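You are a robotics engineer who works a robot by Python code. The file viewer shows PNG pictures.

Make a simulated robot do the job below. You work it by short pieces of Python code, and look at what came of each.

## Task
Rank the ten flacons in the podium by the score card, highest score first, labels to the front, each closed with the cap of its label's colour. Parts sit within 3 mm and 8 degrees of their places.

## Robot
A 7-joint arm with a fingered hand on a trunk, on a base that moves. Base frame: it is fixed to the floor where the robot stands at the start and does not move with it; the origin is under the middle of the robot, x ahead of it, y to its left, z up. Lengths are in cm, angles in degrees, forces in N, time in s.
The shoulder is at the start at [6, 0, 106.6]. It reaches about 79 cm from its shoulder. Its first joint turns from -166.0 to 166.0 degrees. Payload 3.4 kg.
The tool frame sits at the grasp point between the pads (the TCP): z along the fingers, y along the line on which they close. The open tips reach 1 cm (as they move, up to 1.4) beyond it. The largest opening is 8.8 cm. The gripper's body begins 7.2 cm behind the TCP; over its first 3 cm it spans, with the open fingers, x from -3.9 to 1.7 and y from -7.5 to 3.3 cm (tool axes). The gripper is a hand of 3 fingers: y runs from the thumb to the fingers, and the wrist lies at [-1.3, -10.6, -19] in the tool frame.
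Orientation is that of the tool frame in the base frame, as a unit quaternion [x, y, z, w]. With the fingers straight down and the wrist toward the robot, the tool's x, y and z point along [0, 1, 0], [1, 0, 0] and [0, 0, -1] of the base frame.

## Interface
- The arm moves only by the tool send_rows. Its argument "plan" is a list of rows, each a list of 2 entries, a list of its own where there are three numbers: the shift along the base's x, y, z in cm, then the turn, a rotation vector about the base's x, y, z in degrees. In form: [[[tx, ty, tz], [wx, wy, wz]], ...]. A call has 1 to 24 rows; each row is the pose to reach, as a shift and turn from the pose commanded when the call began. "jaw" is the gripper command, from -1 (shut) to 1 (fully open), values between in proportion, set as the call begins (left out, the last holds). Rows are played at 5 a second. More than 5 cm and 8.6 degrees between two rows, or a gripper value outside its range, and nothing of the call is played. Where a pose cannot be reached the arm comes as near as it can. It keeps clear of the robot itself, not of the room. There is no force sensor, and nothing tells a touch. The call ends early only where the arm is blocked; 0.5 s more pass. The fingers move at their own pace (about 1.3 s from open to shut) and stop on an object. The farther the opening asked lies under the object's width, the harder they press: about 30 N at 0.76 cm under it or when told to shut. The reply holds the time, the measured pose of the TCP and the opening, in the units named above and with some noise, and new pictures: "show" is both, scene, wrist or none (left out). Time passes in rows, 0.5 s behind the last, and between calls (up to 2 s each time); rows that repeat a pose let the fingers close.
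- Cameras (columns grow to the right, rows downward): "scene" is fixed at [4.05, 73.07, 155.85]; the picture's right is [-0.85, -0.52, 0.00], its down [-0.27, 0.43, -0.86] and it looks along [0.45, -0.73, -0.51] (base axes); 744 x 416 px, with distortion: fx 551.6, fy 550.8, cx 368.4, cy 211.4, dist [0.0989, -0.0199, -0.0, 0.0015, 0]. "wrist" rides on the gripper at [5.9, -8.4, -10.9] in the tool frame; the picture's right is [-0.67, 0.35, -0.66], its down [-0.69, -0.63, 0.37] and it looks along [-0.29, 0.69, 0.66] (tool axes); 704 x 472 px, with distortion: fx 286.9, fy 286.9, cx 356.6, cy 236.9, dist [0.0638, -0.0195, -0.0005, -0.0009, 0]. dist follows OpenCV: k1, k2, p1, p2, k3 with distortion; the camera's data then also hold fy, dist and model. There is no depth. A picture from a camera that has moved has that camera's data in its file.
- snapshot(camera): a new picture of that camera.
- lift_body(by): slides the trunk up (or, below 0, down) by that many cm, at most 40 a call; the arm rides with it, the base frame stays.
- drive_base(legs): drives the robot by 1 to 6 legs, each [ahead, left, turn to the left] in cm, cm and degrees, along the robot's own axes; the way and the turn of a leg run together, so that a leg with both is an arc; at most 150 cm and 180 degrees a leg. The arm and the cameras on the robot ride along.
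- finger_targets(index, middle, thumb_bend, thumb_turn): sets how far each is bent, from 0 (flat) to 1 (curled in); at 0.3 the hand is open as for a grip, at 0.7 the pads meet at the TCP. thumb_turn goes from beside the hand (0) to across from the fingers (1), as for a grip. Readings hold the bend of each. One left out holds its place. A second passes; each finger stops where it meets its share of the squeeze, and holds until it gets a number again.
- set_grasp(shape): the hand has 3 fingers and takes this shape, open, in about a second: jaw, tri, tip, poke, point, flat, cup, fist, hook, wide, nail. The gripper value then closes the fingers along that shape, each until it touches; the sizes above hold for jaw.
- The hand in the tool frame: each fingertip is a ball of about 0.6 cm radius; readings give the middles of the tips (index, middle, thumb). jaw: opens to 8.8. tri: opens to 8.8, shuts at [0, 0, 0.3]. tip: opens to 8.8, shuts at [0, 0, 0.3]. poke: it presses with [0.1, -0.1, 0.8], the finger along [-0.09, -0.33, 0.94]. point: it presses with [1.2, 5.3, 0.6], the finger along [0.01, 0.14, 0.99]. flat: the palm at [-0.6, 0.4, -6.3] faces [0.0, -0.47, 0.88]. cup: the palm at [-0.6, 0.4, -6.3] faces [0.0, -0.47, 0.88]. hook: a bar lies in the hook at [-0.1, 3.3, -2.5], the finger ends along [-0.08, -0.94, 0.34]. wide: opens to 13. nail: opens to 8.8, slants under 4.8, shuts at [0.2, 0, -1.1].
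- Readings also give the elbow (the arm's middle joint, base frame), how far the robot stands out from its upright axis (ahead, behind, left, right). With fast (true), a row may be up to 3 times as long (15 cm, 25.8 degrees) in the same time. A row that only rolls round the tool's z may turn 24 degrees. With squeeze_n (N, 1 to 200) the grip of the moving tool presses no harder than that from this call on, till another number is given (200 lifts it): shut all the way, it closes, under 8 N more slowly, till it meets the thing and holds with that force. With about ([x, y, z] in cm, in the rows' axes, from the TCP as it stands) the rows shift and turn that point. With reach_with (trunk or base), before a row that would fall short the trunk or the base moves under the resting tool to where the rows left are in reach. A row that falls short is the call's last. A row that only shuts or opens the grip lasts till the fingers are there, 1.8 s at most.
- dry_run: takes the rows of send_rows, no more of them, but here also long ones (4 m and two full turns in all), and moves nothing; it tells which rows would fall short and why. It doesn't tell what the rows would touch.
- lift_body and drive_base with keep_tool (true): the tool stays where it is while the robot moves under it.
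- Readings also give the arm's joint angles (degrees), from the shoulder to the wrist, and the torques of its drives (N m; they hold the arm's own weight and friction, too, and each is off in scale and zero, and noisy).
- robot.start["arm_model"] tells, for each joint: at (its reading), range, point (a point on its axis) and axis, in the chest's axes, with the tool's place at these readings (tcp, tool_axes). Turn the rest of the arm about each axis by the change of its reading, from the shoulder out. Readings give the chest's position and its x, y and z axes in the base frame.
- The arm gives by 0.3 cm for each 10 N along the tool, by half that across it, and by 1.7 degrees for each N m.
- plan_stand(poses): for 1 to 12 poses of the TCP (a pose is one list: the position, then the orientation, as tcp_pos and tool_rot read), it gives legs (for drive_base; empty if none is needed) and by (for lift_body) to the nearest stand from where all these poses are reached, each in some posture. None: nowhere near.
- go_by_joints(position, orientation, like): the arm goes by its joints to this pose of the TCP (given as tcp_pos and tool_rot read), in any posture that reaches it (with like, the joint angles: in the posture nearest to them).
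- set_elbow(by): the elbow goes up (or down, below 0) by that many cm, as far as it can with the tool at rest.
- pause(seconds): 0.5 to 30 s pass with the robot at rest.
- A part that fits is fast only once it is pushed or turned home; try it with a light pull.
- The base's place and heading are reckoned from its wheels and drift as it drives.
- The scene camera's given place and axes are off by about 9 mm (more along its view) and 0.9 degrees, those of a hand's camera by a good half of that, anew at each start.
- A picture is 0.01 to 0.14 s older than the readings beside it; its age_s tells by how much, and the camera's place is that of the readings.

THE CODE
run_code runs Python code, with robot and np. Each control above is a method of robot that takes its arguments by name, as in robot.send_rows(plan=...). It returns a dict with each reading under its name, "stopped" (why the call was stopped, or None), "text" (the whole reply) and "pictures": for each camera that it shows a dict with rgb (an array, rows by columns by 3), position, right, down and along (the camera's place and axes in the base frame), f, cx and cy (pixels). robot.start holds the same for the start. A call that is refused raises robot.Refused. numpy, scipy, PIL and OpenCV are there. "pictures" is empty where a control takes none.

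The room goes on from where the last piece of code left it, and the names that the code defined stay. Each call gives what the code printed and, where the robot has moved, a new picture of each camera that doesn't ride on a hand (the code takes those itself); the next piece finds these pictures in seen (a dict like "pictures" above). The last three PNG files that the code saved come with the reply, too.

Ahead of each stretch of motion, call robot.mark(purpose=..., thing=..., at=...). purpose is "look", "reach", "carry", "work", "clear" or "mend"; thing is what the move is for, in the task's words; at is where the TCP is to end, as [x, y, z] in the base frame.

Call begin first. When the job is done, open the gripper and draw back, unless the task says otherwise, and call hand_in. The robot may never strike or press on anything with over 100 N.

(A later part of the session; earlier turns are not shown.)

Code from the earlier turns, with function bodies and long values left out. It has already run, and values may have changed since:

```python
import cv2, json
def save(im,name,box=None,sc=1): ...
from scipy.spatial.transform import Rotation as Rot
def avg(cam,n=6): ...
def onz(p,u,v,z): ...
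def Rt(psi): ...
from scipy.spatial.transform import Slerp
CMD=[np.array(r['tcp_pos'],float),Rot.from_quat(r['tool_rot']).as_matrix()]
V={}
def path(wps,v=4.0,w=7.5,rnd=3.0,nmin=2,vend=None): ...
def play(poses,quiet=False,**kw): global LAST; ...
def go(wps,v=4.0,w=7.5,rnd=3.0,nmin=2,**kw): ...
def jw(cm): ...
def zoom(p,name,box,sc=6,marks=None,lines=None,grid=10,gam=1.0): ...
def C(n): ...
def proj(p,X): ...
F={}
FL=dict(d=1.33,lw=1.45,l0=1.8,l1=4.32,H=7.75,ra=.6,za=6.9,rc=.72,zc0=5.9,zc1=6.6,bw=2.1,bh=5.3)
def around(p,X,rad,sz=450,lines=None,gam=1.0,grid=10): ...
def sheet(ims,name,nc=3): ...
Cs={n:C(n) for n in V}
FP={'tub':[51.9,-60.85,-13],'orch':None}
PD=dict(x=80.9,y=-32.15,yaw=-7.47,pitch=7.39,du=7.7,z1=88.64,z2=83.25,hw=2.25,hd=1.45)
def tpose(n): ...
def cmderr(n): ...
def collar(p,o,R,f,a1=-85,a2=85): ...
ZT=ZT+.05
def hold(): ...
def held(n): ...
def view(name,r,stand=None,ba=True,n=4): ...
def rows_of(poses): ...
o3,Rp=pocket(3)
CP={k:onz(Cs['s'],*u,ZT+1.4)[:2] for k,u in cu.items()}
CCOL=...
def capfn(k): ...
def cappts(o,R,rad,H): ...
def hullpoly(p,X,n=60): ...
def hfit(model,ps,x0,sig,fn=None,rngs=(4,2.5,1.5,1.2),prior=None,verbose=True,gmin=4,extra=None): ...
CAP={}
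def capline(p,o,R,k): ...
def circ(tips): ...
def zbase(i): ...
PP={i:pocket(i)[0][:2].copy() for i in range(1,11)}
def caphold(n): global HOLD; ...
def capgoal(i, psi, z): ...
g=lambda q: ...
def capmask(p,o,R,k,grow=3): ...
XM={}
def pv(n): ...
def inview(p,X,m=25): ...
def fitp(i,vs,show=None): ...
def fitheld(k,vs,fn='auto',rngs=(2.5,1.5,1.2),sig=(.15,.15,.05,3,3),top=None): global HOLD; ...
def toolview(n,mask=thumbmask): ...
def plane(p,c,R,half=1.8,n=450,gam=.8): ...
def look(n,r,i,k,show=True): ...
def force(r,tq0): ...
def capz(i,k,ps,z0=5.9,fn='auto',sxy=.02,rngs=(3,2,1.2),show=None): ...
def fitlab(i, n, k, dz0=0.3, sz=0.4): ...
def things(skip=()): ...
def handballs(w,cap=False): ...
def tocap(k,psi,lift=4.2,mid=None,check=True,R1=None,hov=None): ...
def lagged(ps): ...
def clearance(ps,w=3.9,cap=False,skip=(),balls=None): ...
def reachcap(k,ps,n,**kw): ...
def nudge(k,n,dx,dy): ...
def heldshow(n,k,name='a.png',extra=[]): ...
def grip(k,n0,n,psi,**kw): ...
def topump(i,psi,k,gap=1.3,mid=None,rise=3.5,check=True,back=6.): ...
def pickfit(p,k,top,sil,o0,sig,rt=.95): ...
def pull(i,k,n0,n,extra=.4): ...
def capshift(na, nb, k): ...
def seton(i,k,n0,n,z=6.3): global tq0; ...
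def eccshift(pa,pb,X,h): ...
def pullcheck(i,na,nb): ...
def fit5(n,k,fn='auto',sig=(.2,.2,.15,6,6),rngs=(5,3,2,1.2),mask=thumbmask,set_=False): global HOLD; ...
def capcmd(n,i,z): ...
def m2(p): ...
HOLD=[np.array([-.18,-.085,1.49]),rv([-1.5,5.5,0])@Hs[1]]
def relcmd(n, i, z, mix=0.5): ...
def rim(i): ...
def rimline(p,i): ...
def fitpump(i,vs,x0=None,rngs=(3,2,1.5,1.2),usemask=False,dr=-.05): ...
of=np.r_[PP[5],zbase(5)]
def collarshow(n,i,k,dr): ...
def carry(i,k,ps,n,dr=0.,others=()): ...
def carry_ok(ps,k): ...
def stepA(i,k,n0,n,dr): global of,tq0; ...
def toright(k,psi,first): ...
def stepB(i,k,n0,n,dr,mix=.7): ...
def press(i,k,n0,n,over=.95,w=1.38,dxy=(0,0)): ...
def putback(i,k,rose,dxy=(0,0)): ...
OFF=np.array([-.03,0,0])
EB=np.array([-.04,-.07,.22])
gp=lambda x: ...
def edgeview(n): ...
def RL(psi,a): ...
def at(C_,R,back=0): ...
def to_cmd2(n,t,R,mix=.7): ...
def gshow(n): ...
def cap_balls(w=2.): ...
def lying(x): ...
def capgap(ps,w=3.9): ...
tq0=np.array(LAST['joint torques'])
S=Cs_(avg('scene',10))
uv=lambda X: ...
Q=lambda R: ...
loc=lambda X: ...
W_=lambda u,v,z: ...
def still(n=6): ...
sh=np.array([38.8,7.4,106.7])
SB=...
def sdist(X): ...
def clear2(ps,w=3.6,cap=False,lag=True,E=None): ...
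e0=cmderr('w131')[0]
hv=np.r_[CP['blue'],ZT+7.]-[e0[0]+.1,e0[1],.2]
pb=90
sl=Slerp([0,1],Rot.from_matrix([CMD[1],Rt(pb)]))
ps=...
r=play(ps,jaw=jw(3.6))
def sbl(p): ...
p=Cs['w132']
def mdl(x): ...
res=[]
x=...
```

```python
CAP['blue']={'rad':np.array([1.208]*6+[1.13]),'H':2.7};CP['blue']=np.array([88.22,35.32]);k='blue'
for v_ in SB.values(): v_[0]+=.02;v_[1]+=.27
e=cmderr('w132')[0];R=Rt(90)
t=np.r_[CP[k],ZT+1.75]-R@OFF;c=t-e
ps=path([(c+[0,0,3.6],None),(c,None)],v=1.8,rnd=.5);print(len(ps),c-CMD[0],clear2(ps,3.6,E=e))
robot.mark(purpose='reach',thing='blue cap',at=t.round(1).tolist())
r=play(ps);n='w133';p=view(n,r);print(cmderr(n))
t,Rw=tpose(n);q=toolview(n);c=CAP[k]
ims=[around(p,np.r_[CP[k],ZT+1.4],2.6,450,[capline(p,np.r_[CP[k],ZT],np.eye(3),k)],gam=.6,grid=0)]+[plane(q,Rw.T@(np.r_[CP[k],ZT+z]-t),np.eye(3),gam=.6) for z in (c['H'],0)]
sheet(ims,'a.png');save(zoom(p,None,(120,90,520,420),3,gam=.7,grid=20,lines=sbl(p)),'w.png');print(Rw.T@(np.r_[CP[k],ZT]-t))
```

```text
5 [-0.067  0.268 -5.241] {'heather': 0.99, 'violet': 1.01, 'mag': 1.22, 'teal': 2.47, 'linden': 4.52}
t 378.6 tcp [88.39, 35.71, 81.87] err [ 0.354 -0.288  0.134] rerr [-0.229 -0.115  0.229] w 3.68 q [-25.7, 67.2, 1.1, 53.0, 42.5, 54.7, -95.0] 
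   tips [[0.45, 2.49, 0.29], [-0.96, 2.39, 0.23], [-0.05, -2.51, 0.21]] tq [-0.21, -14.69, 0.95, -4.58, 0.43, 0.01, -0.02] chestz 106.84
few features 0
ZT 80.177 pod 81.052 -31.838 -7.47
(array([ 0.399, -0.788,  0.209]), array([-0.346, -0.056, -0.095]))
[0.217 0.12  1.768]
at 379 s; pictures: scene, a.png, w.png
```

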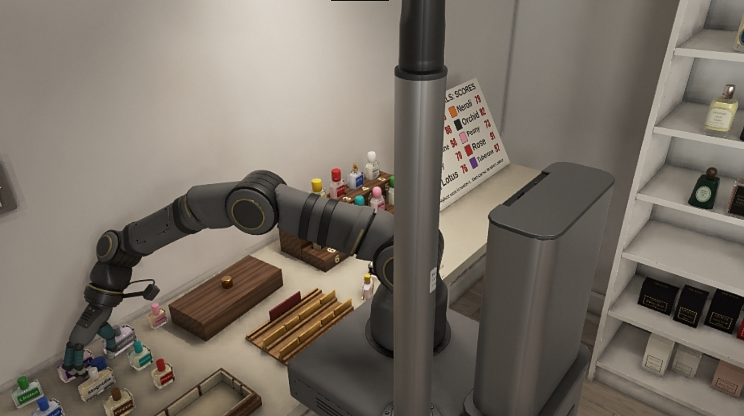

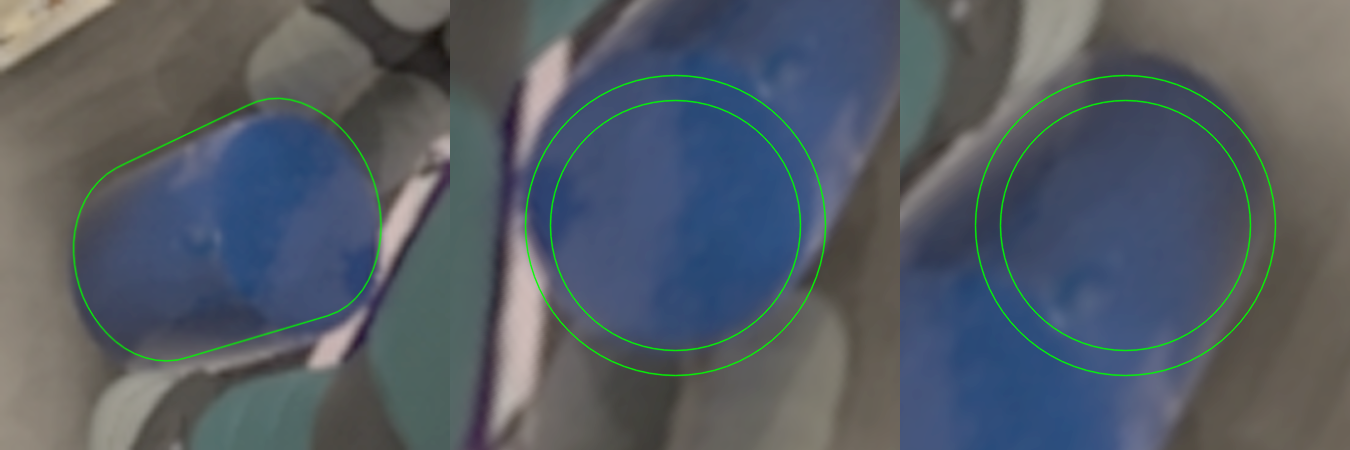

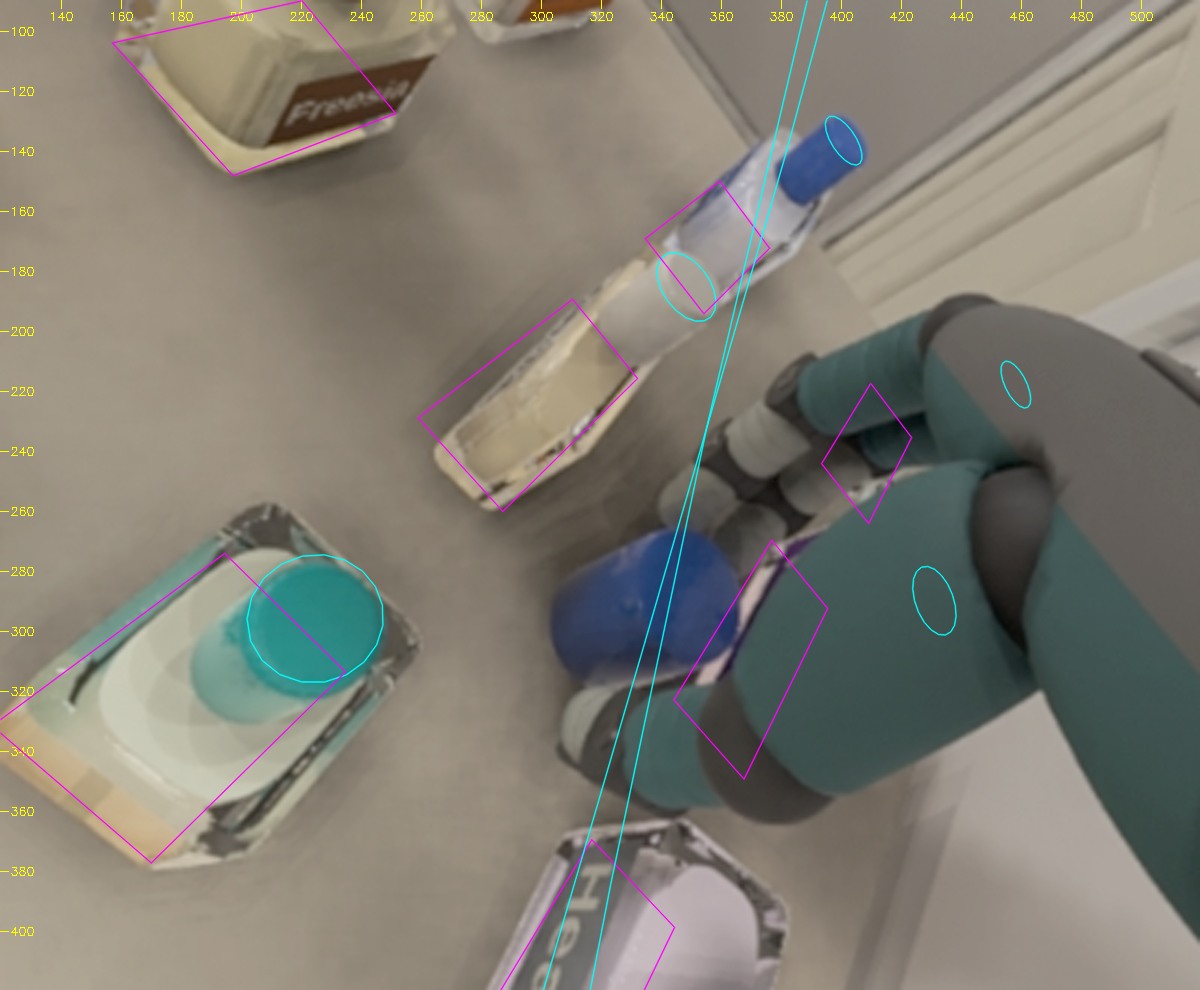

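```python
q=toolview('w133')
Rc0=Rw.T@np.eye(3)
def mdl(x): return cappts(np.r_[x[:2],1.768+x[2]],Rc0,CAP[k]['rad'],2.7)
x,tg=hfit(mdl,[q],[.14,-.08,0],[.3,.3,.05],None,(4,2,1.2));x2,tg=hfit(mdl,[q],[.14,-.08,0],[.3,.3,.05],capfn('blue'),(4,2,1.2))
xm=(x+x2)/2;dt=Rw@np.r_[xm[0]+.03,xm[1],0];print(dt)
assert np.linalg.norm(dt)<.4
r=play([(CMD[0]+dt,CMD[1].copy())])
r=play(hold(),jaw=jw(1.7),squeeze_n=10)
n='w134';view(n,r);print(cmderr(n),circ(r['fingertips']),r['bend']);caphold(n);HOLD[0][0]+=.1
q=toolview(n);c=CAP[k]
def hs(n,gam=.6):
    q=toolview(n);R=HOLD[1];Rp_=Rot.align_vectors([-R[:,2]],[[0,0,1]])[0].as_matrix()
    return [around(q,HOLD[0]+R[:,2]*1.4,2.6,450,[capline(q,*HOLD,k)],gam=gam,grid=0)]+[plane(q,HOLD[0]+R[:,2]*z,Rp_,gam=gam) for z in (CAP[k]['H'],0)]
sheet(hs(n),'a.png')
```

```text
hfit [ 0.206 -0.108 -0.094] sd [0.011 0.019 0.026] n 53 med 0.15
hfit [ 0.132 -0.069 -0.037] sd [0.011 0.019 0.026] n 54 med 0.28
[-0.199 -0.088  0.   ]
t 379.4 tcp [88.11, 35.68, 81.81] err [ 0.273 -0.229  0.074] rerr [-0.229 -0.115  0.229] w 3.68 q [-25.6, 66.6, 1.3, 54.4, 42.6, 54.1, -95.6] 
   tips [[0.45, 2.49, 0.29], [-0.96, 2.39, 0.23], [-0.05, -2.51, 0.21]] tq [0.45, -14.53, 0.75, -4.48, 0.36, 0.1, 0.0] chestz 106.84
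t 381.0 tcp [88.1, 35.66, 81.81] err [ 0.263 -0.249  0.074] rerr [-0.229 -0.115  0.229] w 2.13 q [-25.6, 66.6, 1.3, 54.4, 42.6, 54.1, -95.5] 
   tips [[0.49, 1.51, 0.34], [-0.94, 1.58, 0.36], [0.01, -1.69, 0.17]] tq [0.0, -14.17, 0.73, -4.61, 0.36, 0.07, 0.03] chestz 106.84
few features 0
ZT 80.177 pod 81.053 -31.838 -7.47
(array([ 0.291, -0.863,  0.149]), array([-0.37 , -0.088, -0.005])) (array([-0.301, -0.007]), np.float64(1.7111457851779013), array([ 62.467, 111.928, -79.529])) [0.62, 0.62, 0.6, 1.0]
HOLD [-0.299  0.002  1.709] [-0.221  0.36  89.994]
at 381 s; pictures: scene, a.png
```

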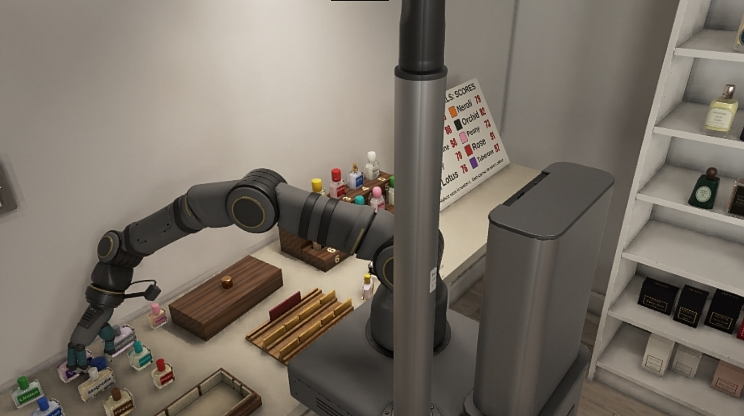

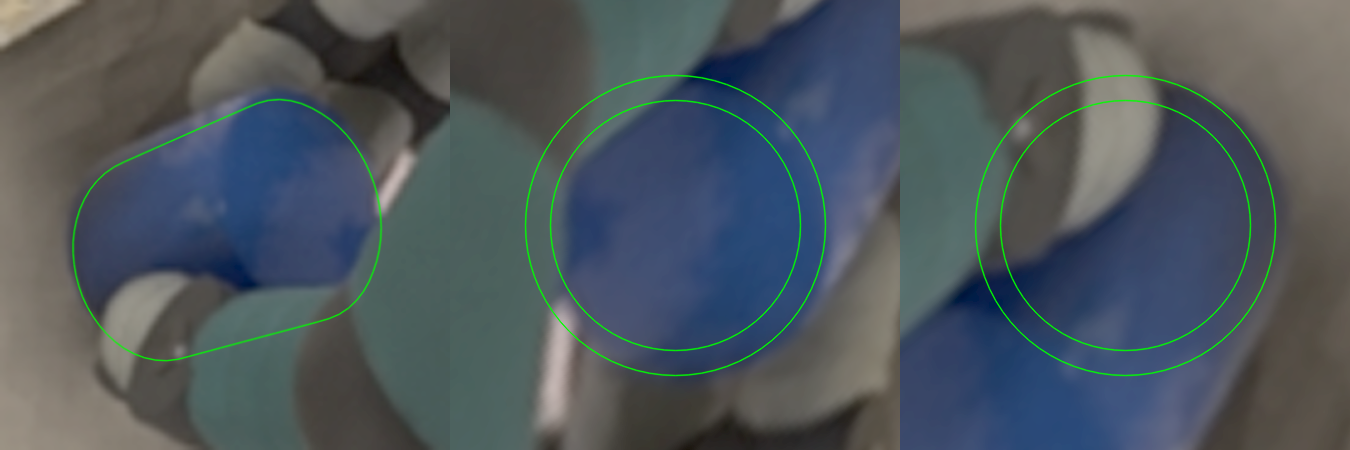

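```python
HOLD[0][:]=[-.07,.04,1.69]
im=fit5('w134','blue',sig=(.1,.1,.03,1,1),rngs=(3,2,1.2));sheet(hs('w134')+[cv2.resize(im,(534,450))],'a.png',4)
EB0=EB.copy();EB=np.array([-.2,-.72,.2])
pI=-35
t,R=capgoal(4,pI,9.2);t=t-EB;sl=Slerp([0,1],Rot.from_matrix([CMD[1],R]));a=CMD[0].copy()
wps=[(a+[0,0,7.5],None),(W_(-4.5,56,93.5),sl(.14).as_matrix()),(W_(-6.5,28,100.),sl(.56).as_matrix()),(W_(-5,3,100.6),sl(.93).as_matrix()),(t+[-.5,.8,.9],R),(t,R)]
ps=path(wps,v=4.2,w=8.,rnd=2.2);print(len(ps));print(clearance(ps,2.,True,skip=('blue',)),clear2(ps,2.,True,E=np.array([.29,-.86,.1])))
print(np.round([uv(p_[0])+[0,0,o3[2]] for p_ in ps],1).tolist())
print([round(float(np.linalg.norm(P_+R_@[-1.3,-10.6,-19]-sh)),1) for P_,R_ in ps])
print(robot.dry_run(plan=rows_of(ps[:24]))['text'])
```

```text
hfit [-0.059 -0.007 -0.029  1.913  0.039] sd [0.013 0.021 0.026 0.724 0.459] n 38 med 0.21
foot [-0.129 -0.01   1.66 ] axis [-0.002  0.027 -1.   ]
22
{'table': -0.21, 'p4': 1.07, 'p3': 2.35, 'wall': 3.29, 'b4': 3.42, 'p2': 3.83} {'violet': 0.78, 'heather': 1.22, 'mag': 1.3, 'teal': 2.55, 'linden': 5.05}
[[-2.0, 68.1, 83.8], [-2.1, 67.9, 87.9], [-2.6, 65.4, 90.2], [-3.4, 61.5, 91.6], [-4.2, 57.6, 92.9], [-4.7, 53.6, 94.0], [-5.0, 49.6, 95.0], [-5.2, 45.5, 95.9], [-5.5, 41.5, 96.9], [-5.8, 37.4, 97.8], [-6.1, 33.3, 98.8], [-6.4, 29.3, 99.7], [-6.3, 25.2, 100.1], [-6.1, 21.0, 100.2], [-5.8, 16.8, 100.3], [-5.6, 12.6, 100.4], [-5.3, 8.5, 100.5], [-5.0, 4.3, 100.5], [-3.7, 0.5, 100.2], [-1.9, -3.2, 99.7], [-0.6, -5.7, 99.1], [0.1, -6.7, 98.4]]
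[53.6, 53.3, 51.1, 47.9, 45.1, 42.5, 40.4, 38.6, 37.3, 36.4, 35.9, 35.9, 36.4, 37.3, 38.5, 40.0, 41.7, 43.7, 46.6, 49.9, 52.2, 53.2]
every row is in reach
fingertips at the last pose, as now bent (base frame): [[82.0, -39.1, 98.1], [81.2, -40.3, 98.1], [79.0, -37.7, 98.3]]
at 381 s; pictures: scene, a.png
```

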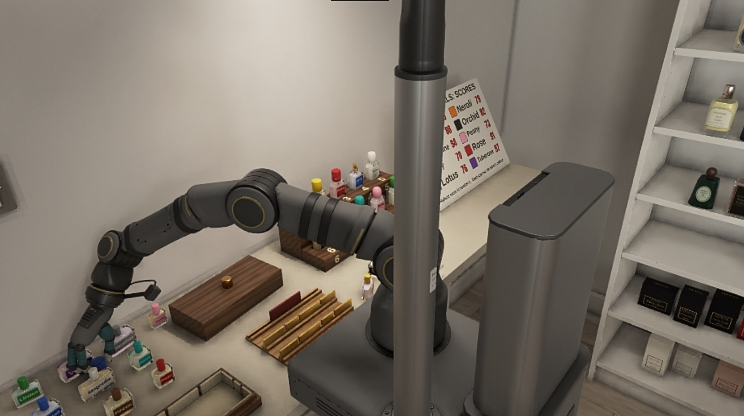

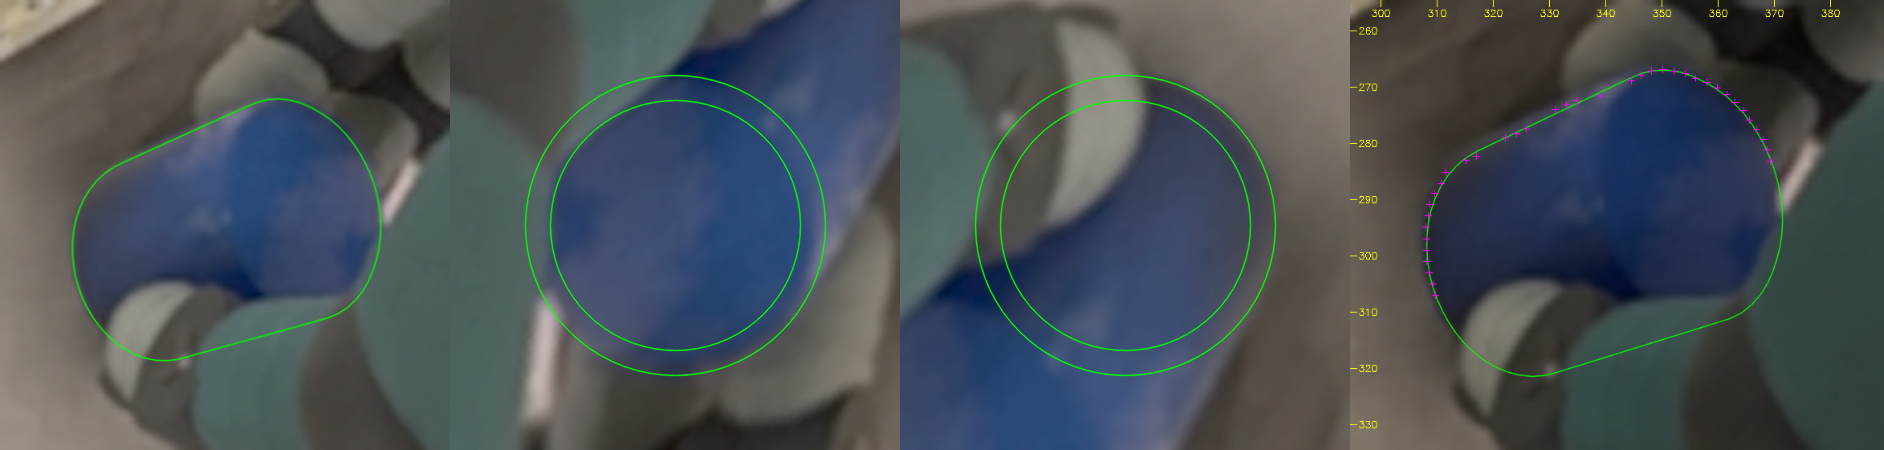

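```python
HOLD[0][:]=[-.12,.02,1.68]
ps=path(wps,v=3.9,w=7.8,rnd=2.2);print(len(ps))
assert len(ps)<=24 and carry_ok(ps,'blue') and min(clear2(ps,2.,True,E=np.array([.29,-.86,.1])).values())>.6
robot.mark(purpose='carry',thing='blue cap',at=np.r_[PP[4],zbase(4)+7.6].round(1).tolist())
r=play(ps);n='w135';p=view(n,r);print(cmderr(n),circ(r['fingertips']))
save(zoom(p,None,(0,0,704,472),2,gam=.9,grid=0,marks=[proj(p,f_['X'])[0] for f_ in F.values() if (f_['X']-p['position'])@p['along']>3 and np.abs(proj(p,f_['X'])).max()<1000]),'w.png')
sheet(hs(n,.8),'a.png')
```

```text
24
every row is in reach
fingertips at the last pose, as now bent (base frame): [[82.0, -39.1, 98.1], [81.2, -40.3, 98.1], [79.0, -37.7, 98.3]]
t 387.1 tcp [80.45, -38.68, 98.59] err [ 0.167 -0.157  0.214] rerr [-0.254  0.362  0.182] w 1.93 q [26.1, 51.6, -36.8, 57.3, 51.0, 48.2, -39.8] 
   tips [[0.5, 1.44, 0.31], [-0.83, 1.51, 0.22], [0.06, -1.55, 0.2]] tq [-0.52, -13.53, -2.01, -4.55, 0.2, -0.42, -0.02] chestz 106.67
he [ 0.237 -0.282 -1.164  0.426 -0.149  0.36 ] +- [0.012 0.012 0.022 0.024 0.024 0.021] stand {0: array([-0.093, -0.134,  0.161]), 2: array([-0.011,  0.016, -0.053]), 3: array([-0.101, -0.348, -0.286])} cost 278.45836170712005
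tips [[0.5, 1.0], [-2.9, -0.0], [-3.2, 1.6], [-1.3, 0.6], [-1.5, 1.0], [1.4, -1.0]]
w135 3 [ 0.002 -0.032  0.007 -0.011 -0.001 -0.001]
ZT 80.177 pod 81.053 -31.838 -7.47
(array([-0.237, -0.692,  0.307]), array([-0.152,  0.382, -0.105])) (array([-0.241,  0.022]), np.float64(1.6003946898482164), array([ 62.399, 111.576, -79.142]))
at 387 s; pictures: scene, w.png, a.png
```

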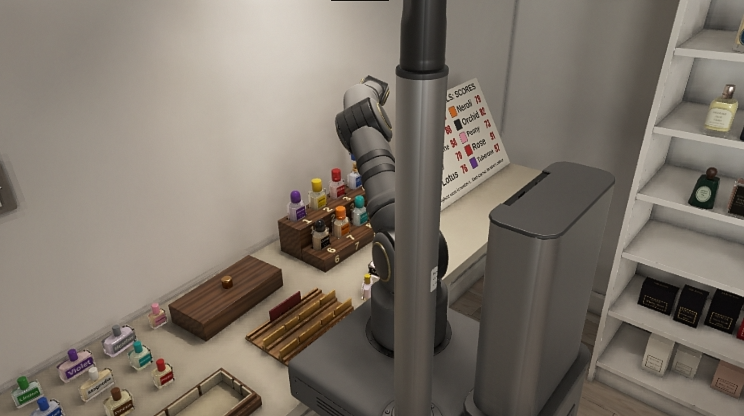

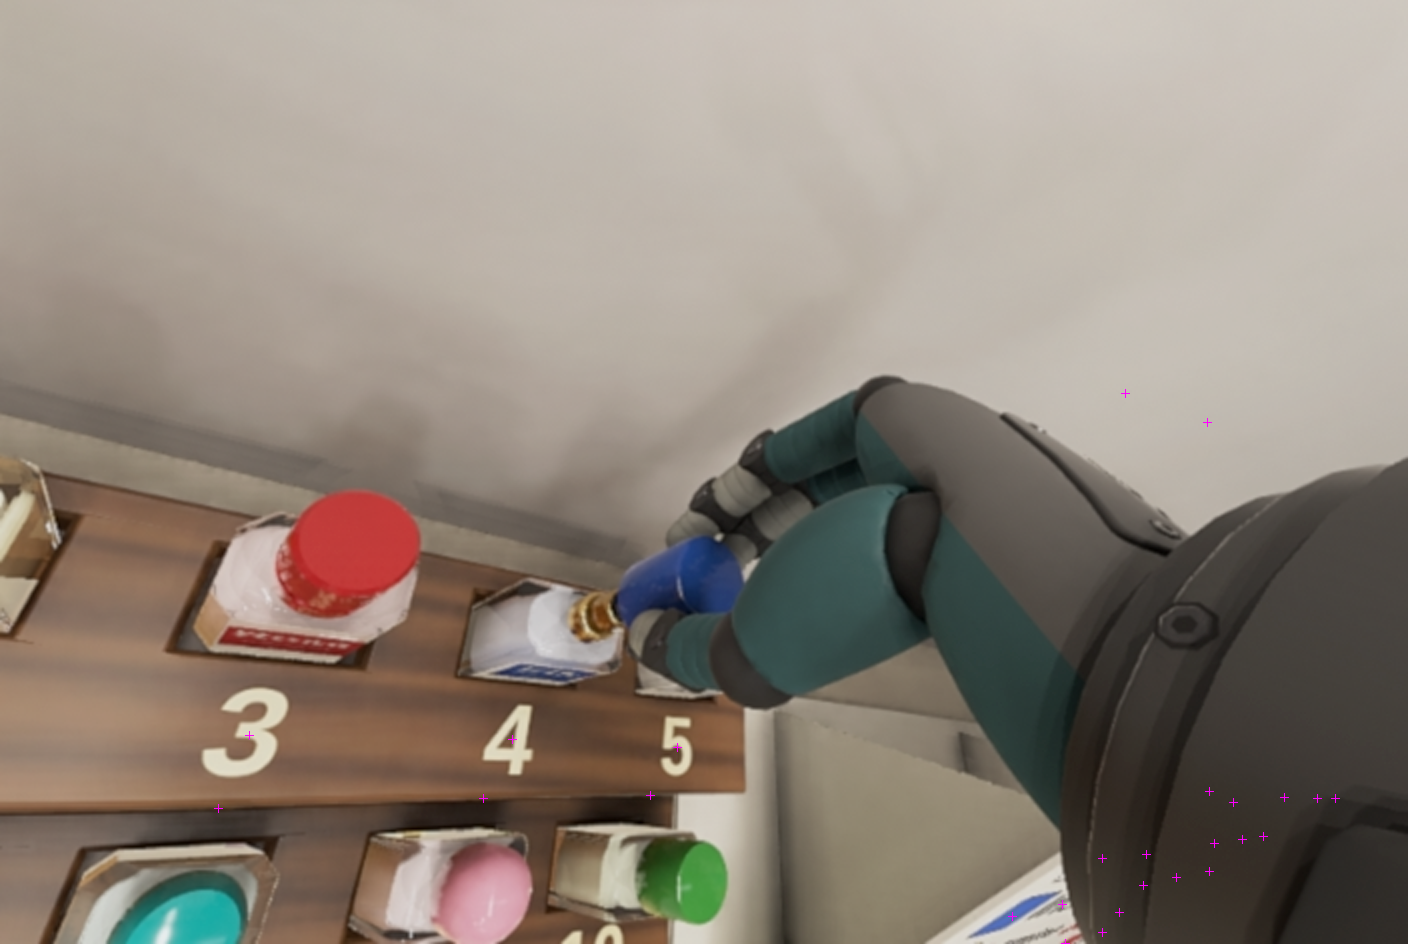

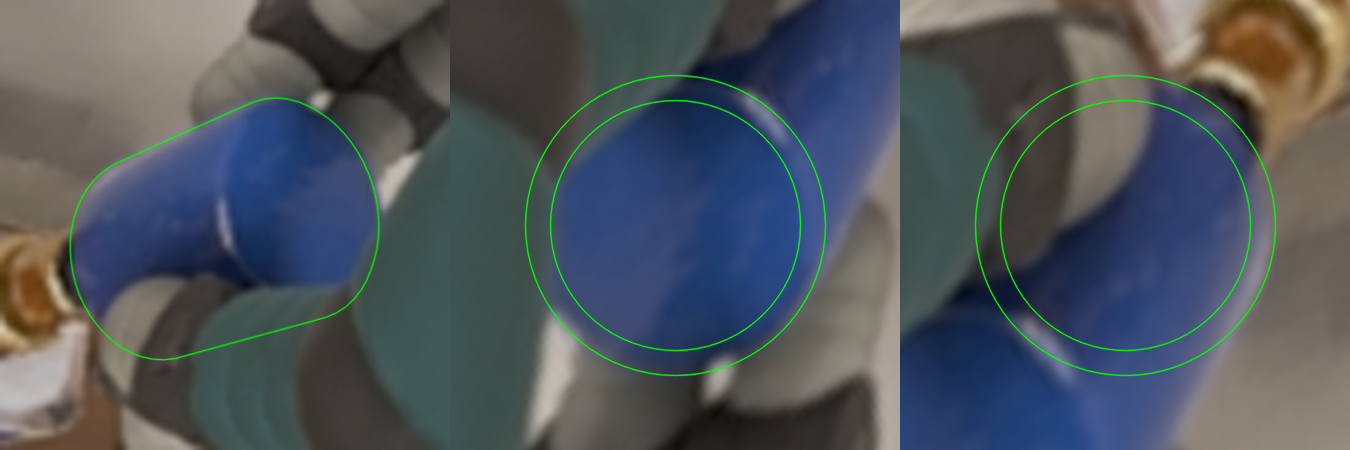

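```python
n='w135';EB=np.array([-.23,-.69,.28])
XM[n]=capmask(Cs[n],*held(n),k);old=PP[4].copy()
im2=fitpump(4,[n],dr=-.01);a=PP[4].copy()
oth=[m for m in ('w130','w123') ]
im3=fitpump(4,[n]+oth,dr=-.01);print(old,a,PP[4])
i1=fit5(n,k,sig=(.1,.1,.03,2,2),rngs=(3,2,1.2));i2=fit5(n,k,fn=None,sig=(.1,.1,.03,2,2),rngs=(2,1.5,1.2))
sheet(im2+im3,'a.png',4);sheet([i1,i2],'b.png',2)
print(held(n)[0]-np.r_[PP[4],zbase(4)],held(n)[1][:,2])
```

```text
fit [ 80.064 -39.305  -0.     -0.03 ] 
  sd [0.011 0.027 0.04  0.008] n 21 / 48 med 0.17
4 off centre [-0.011 -0.138]
fit [ 80.065 -39.312   0.025  -0.022  -0.029  -0.048] 
  sd [0.006 0.005 0.004 0.006 0.005 0.006] n 111 / 144 med 0.2
4 off centre [-0.009 -0.144]
[ 80.065 -39.32 ] [ 80.064 -39.305] [ 80.065 -39.312]
hfit [-0.095 -0.005 -0.01   2.967  0.092] sd [0.015 0.024 0.028 1.023 0.606] n 36 med 0.15
foot [-0.213 -0.052  1.669] axis [-0.003  0.045 -0.999]
hfit [-0.054  0.005 -0.018  2.501  1.896] sd [0.015 0.023 0.027 1.025 0.659] n 40 med 0.30
foot [-0.131 -0.032  1.661] axis [-0.035  0.037 -0.999]
[-0.094 -0.014  9.318] [0.007 0.003 1.   ]
at 387 s; pictures: a.png, b.png
```

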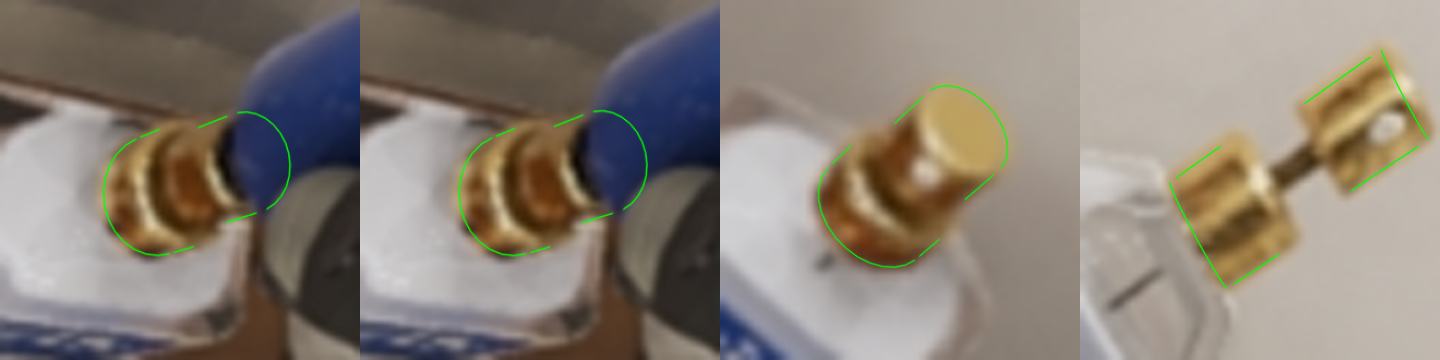

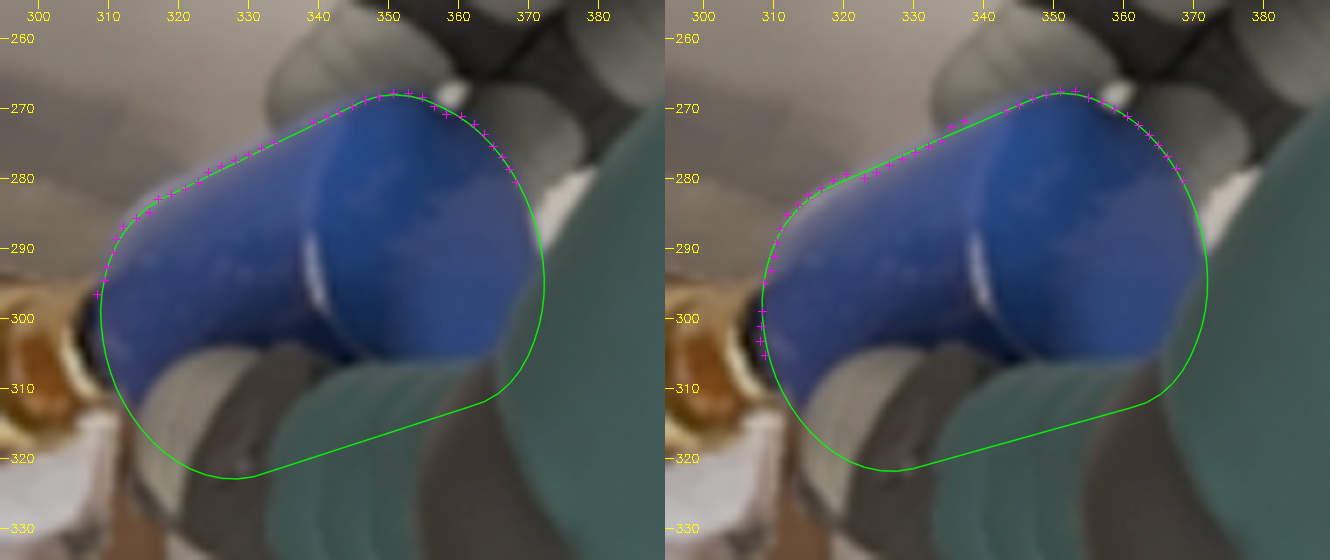

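```python
HOLD[0][:2]=[-.14,.0];FP['iris']=np.r_[PP[4],PD['yaw']]
stepA(4,'blue','w135','w136',-.02)
```

```text
[ 0.105  0.013 -0.945] [ 0.152 -0.382 -0.   ]
t 388.4 tcp [80.6, -38.63, 96.12] err [ 0.213 -0.119  0.039] rerr [-0.194  0.337  0.282] w 1.93 q [26.8, 52.8, -34.7, 59.2, 52.5, 45.0, -42.2] 
   tips [[0.5, 1.44, 0.31], [-0.83, 1.51, 0.22], [0.06, -1.55, 0.2]] tq [-0.03, -12.82, -1.84, -4.6, 0.27, -0.4, 0.0] chestz 106.67
F 0.8312990163350626
he [ 0.237 -0.282 -1.164  0.426 -0.15   0.357] +- [0.012 0.012 0.022 0.024 0.024 0.021] stand {0: array([-0.093, -0.135,  0.161]), 2: array([-0.014,  0.015, -0.051]), 3: array([-0.15 , -0.245, -0.335])} cost 284.5286108186811
tips [[0.5, 1.0], [-2.9, 0.0], [-3.2, 1.6], [-1.3, 0.6], [-1.5, 1.0], [1.4, -1.0]]
w136 3 [-0.098  0.052  0.049  0.     0.064  0.025]
ZT 80.177 pod 81.052 -31.836 -7.46
foot [-0.026 -0.052  6.885] (array([-0.263, -0.747,  0.171]), array([ 0.016,  0.185, -0.077]))
at 388 s; pictures: scene, a.png
```

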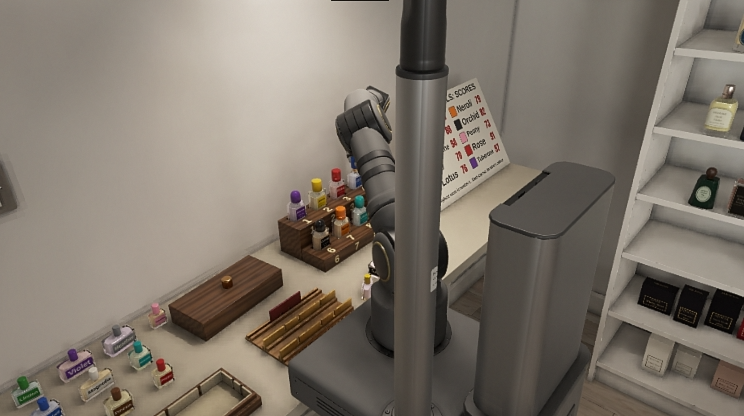

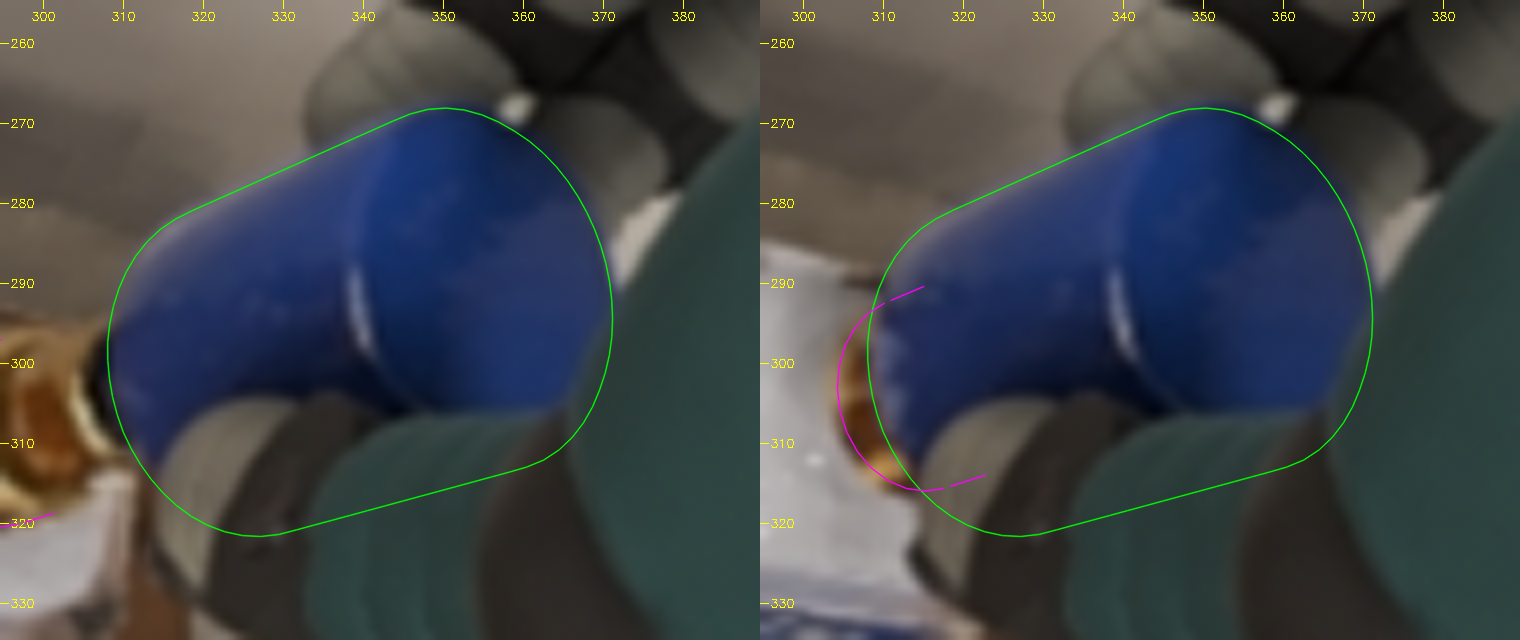

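```python
stepB(4,'blue','w136','w137',-.02,mix=.9)
```

```text
[0.029 0.051 0.004]
t 389.5 tcp [80.65, -38.66, 95.92] err [ 0.234 -0.201  0.435] rerr [0.026 0.038 0.282] w 1.94 q [26.8, 53.1, -34.5, 59.4, 52.7, 44.5, -42.3] 
   tips [[0.5, 1.44, 0.31], [-0.83, 1.51, 0.22], [0.06, -1.55, 0.2]] tq [0.04, -9.92, -1.3, -3.19, 0.01, -0.01, -0.04] chestz 106.68
F 5.417858644017738
he [ 0.237 -0.283 -1.164  0.426 -0.151  0.355] +- [0.012 0.012 0.022 0.024 0.024 0.02 ] stand {0: array([-0.094, -0.136,  0.161]), 2: array([-0.015,  0.015, -0.051]), 3: array([-0.191, -0.211, -0.317])} cost 289.5747970681491
tips [[0.5, 1.0], [-2.9, 0.0], [-3.2, 1.6], [-1.3, 0.6], [-1.5, 1.0], [1.4, -1.0]]
w137 3 [-0.068  0.101 -0.002  0.039  0.033  0.045]
ZT 80.177 pod 81.051 -31.836 -7.46
foot [ 0.062 -0.002  6.592] (array([-0.206, -0.744,  0.473]), array([ 0.021, -0.101, -0.143]))
at 389 s; pictures: scene, a.png
```

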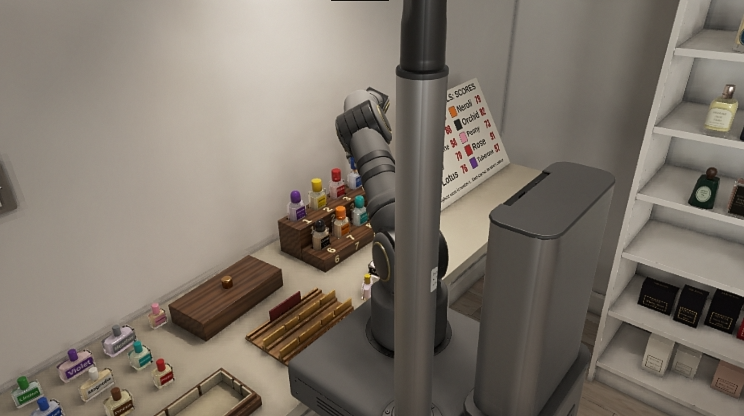

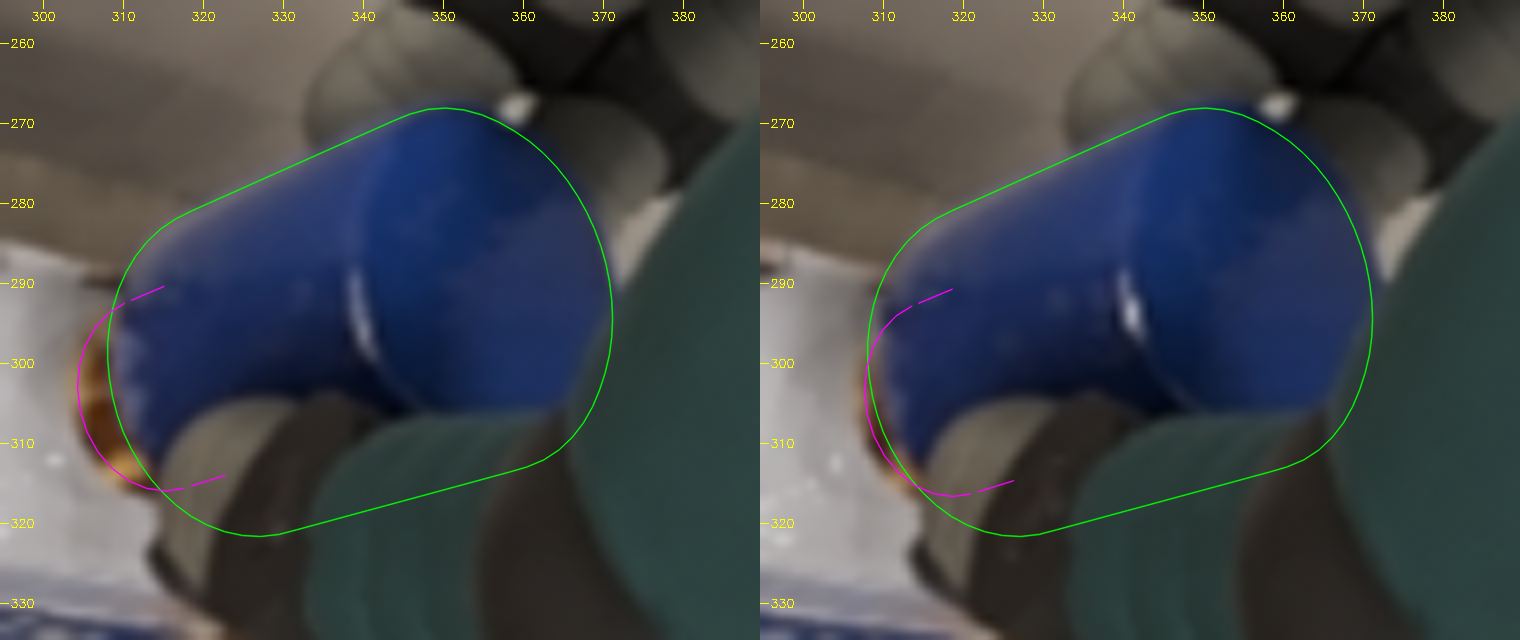

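```python
robot.mark(purpose='mend',thing='blue cap',at=np.r_[PP[4],zbase(4)+8].round(1).tolist())
c0=CMD[0].copy()
r=go([(c0+[0,0,.35],None),(c0+[-.05,.10,.55],None)],v=.4,rnd=.05);print('F',force(r,tq0))
view('w138',r);print('foot',held('w138')[0]-of,cmderr('w138'))
def cs(n,gam=.75):
    p=Cs[n];f=dict(FL);f['rc']=.73
    return zoom(p,None,(295,255,390,335),8,gam=gam,lines=[capline(p,*held(n),k)]+[(proj(p,l),(255,0,255)) for l in collar(p,of,np.eye(3),f)])
sheet([cs('w136'),cs('w138')],'a.png',2)
```

```text
t 390.4 tcp [80.58, -38.48, 96.11] err [ 0.214 -0.121  0.075] rerr [-0.027  0.14   0.282] w 1.93 q [26.4, 52.5, -34.6, 59.9, 52.4, 44.6, -42.2] 
   tips [[0.5, 1.44, 0.31], [-0.83, 1.51, 0.22], [0.06, -1.55, 0.2]] tq [-0.2, -13.65, -2.02, -4.54, 0.23, -0.34, -0.03] chestz 106.66
F -0.12877175221000337
he [ 0.237 -0.282 -1.164  0.426 -0.15   0.355] +- [0.012 0.012 0.022 0.024 0.024 0.02 ] stand {0: array([-0.094, -0.136,  0.161]), 2: array([-0.015,  0.016, -0.051]), 3: array([-0.185, -0.23 , -0.309])} cost 290.44997582810254
tips [[0.5, 1.0], [-2.9, 0.0], [-3.2, 1.6], [-1.3, 0.6], [-1.6, 1.0], [1.4, -1.0]]
w138 3 [ 0.034 -0.029 -0.02   0.006 -0.024  0.009]
ZT 80.177 pod 81.050 -31.836 -7.46
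foot [0.047 0.185 6.794] (array([-0.166, -0.661,  0.126]), array([ 0.136,  0.077, -0.103]))
at 390 s; pictures: scene, a.png
```

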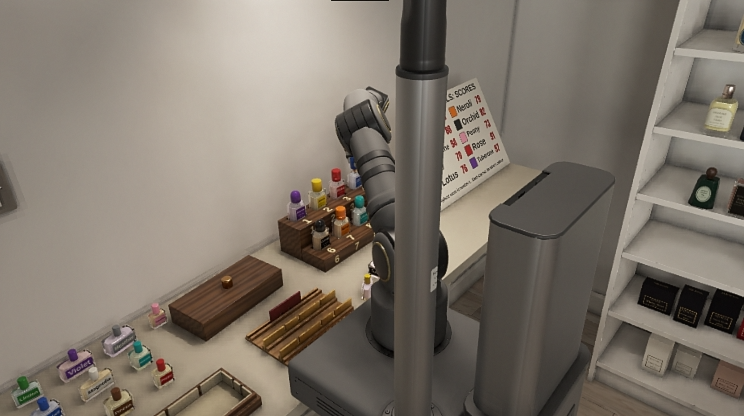

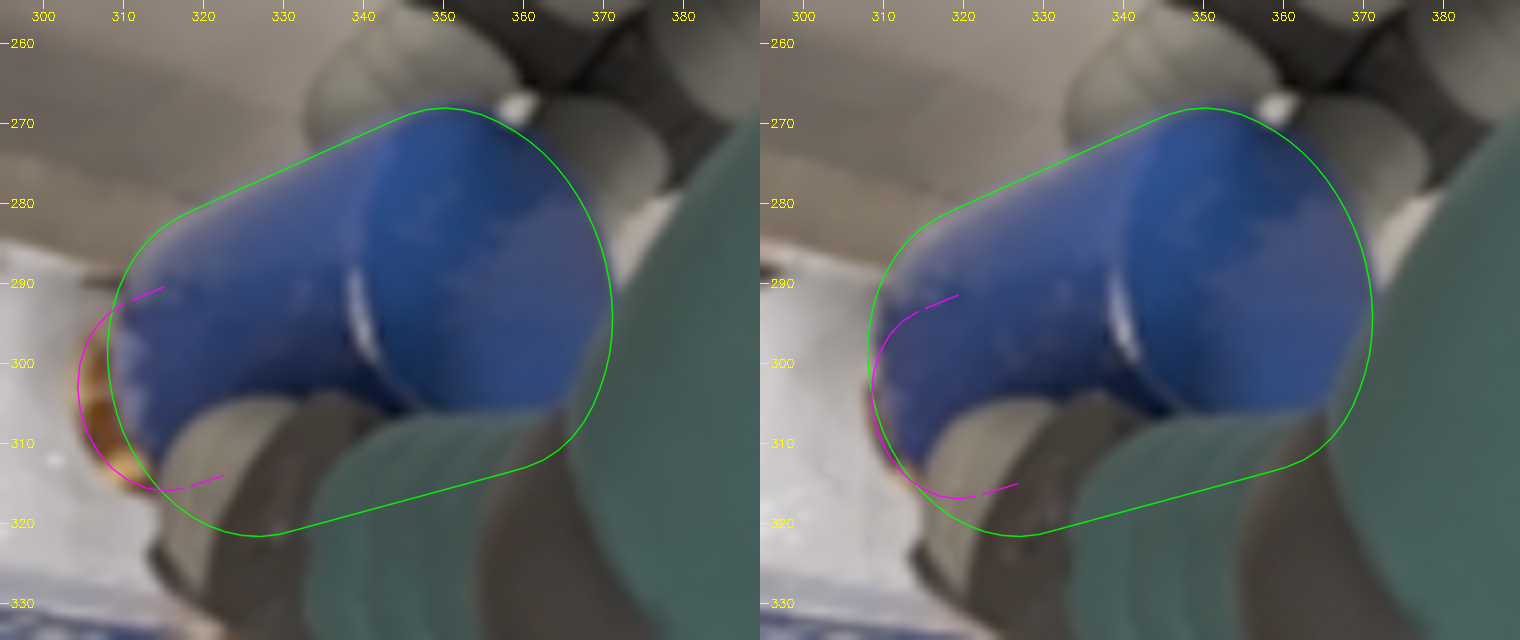

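```python
robot.mark(purpose='carry',thing='blue cap',at=np.r_[PP[4],zbase(4)+7.6].round(1).tolist())
c0=CMD[0].copy()
r=go([(c0+[-.03,-.01,-.1],None),(c0+[-.03,-.01,-.55],None)],v=.25,rnd=.03);print('F',force(r,tq0))
view('w139',r);print('foot',held('w139')[0]-of,cmderr('w139'))
sheet([cs('w138'),cs('w139')],'a.png',2)
```

```text
t 391.2 tcp [80.5, -38.52, 95.91] err [ 0.164 -0.151  0.425] rerr [0.026 0.038 0.282] w 1.95 q [25.2, 53.2, -37.0, 60.5, 55.3, 44.9, -43.6] 
   tips [[0.5, 1.44, 0.31], [-0.83, 1.51, 0.22], [0.06, -1.55, 0.2]] tq [0.95, -10.46, -2.09, -3.58, -0.03, -0.14, -0.01] chestz 106.72
F 4.340668625479169
he [ 0.237 -0.282 -1.165  0.427 -0.151  0.356] +- [0.012 0.012 0.022 0.024 0.024 0.02 ] stand {0: array([-0.094, -0.136,  0.161]), 2: array([-0.015,  0.015, -0.051]), 3: array([-0.19 , -0.201, -0.311])} cost 293.50564524009485
tips [[0.5, 1.0], [-2.9, 0.0], [-3.2, 1.6], [-1.3, 0.6], [-1.5, 1.0], [1.4, -1.0]]
w139 3 [-0.025  0.1    0.004  0.035  0.014 -0.005]
ZT 80.177 pod 81.051 -31.836 -7.46
foot [-0.029  0.222  6.586] (array([-0.216, -0.613,  0.468]), array([ 0.112, -0.034, -0.079]))
at 391 s; pictures: scene, a.png
```

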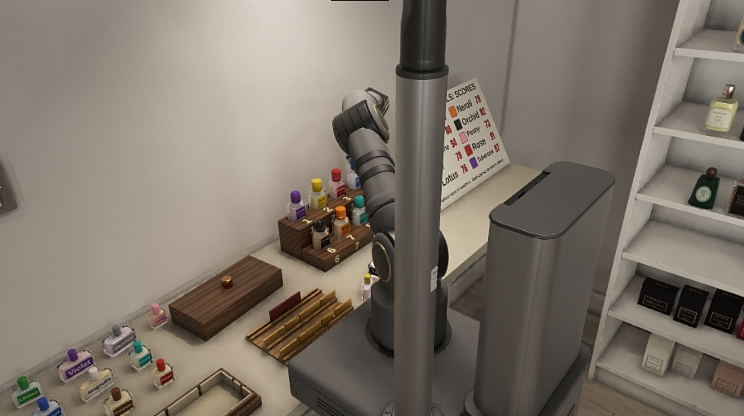

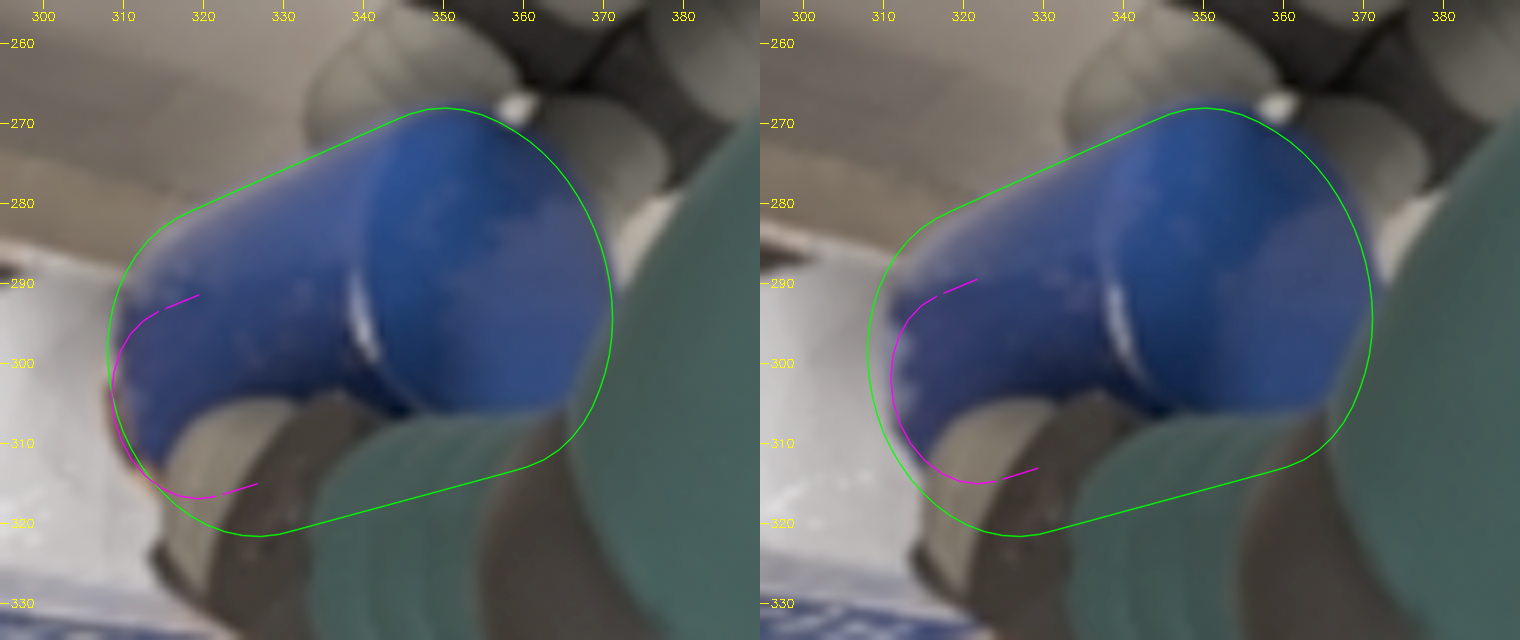

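```python
robot.mark(purpose='mend',thing='blue cap',at=np.r_[PP[4],zbase(4)+8].round(1).tolist())
c0=CMD[0].copy()
r=go([(c0+[0,0,.3],None),(c0+[.01,-.07,.52],None)],v=.4,rnd=.05);print('F',force(r,tq0))
view('w140',r);print('foot',held('w140')[0]-of,cmderr('w140'))
sheet([cs('w138'),cs('w140')],'a.png',2)
```

```text
t 392.2 tcp [80.48, -38.57, 96.01] err [ 0.134 -0.131  0.005] rerr [0.128 0.091 0.281] w 2.06 q [25.5, 53.4, -37.1, 59.7, 55.0, 45.5, -43.1] 
   tips [[0.5, 1.44, 0.31], [-0.83, 1.51, 0.22], [0.1, -1.6, 0.17]] tq [-0.01, -13.43, -2.39, -4.99, 0.15, -0.24, 0.06] chestz 106.71
F -0.2544713105758536
he [ 0.237 -0.283 -1.165  0.426 -0.151  0.355] +- [0.012 0.012 0.022 0.024 0.024 0.02 ] stand {0: array([-0.095, -0.137,  0.162]), 2: array([-0.015,  0.016, -0.051]), 3: array([-0.192, -0.182, -0.319])} cost 295.14032048276465
tips [[0.5, 1.0], [-2.9, 0.0], [-3.2, 1.6], [-1.3, 0.6], [-1.6, 1.0], [1.4, -1.0]]
w140 3 [-0.037  0.053 -0.037  0.044  0.007 -0.006]
ZT 80.177 pod 81.051 -31.835 -7.46
foot [-0.054  0.05   6.786] (array([-0.247, -0.717,  0.147]), array([ 0.184,  0.104, -0.101]))
at 392 s; pictures: scene, a.png
```

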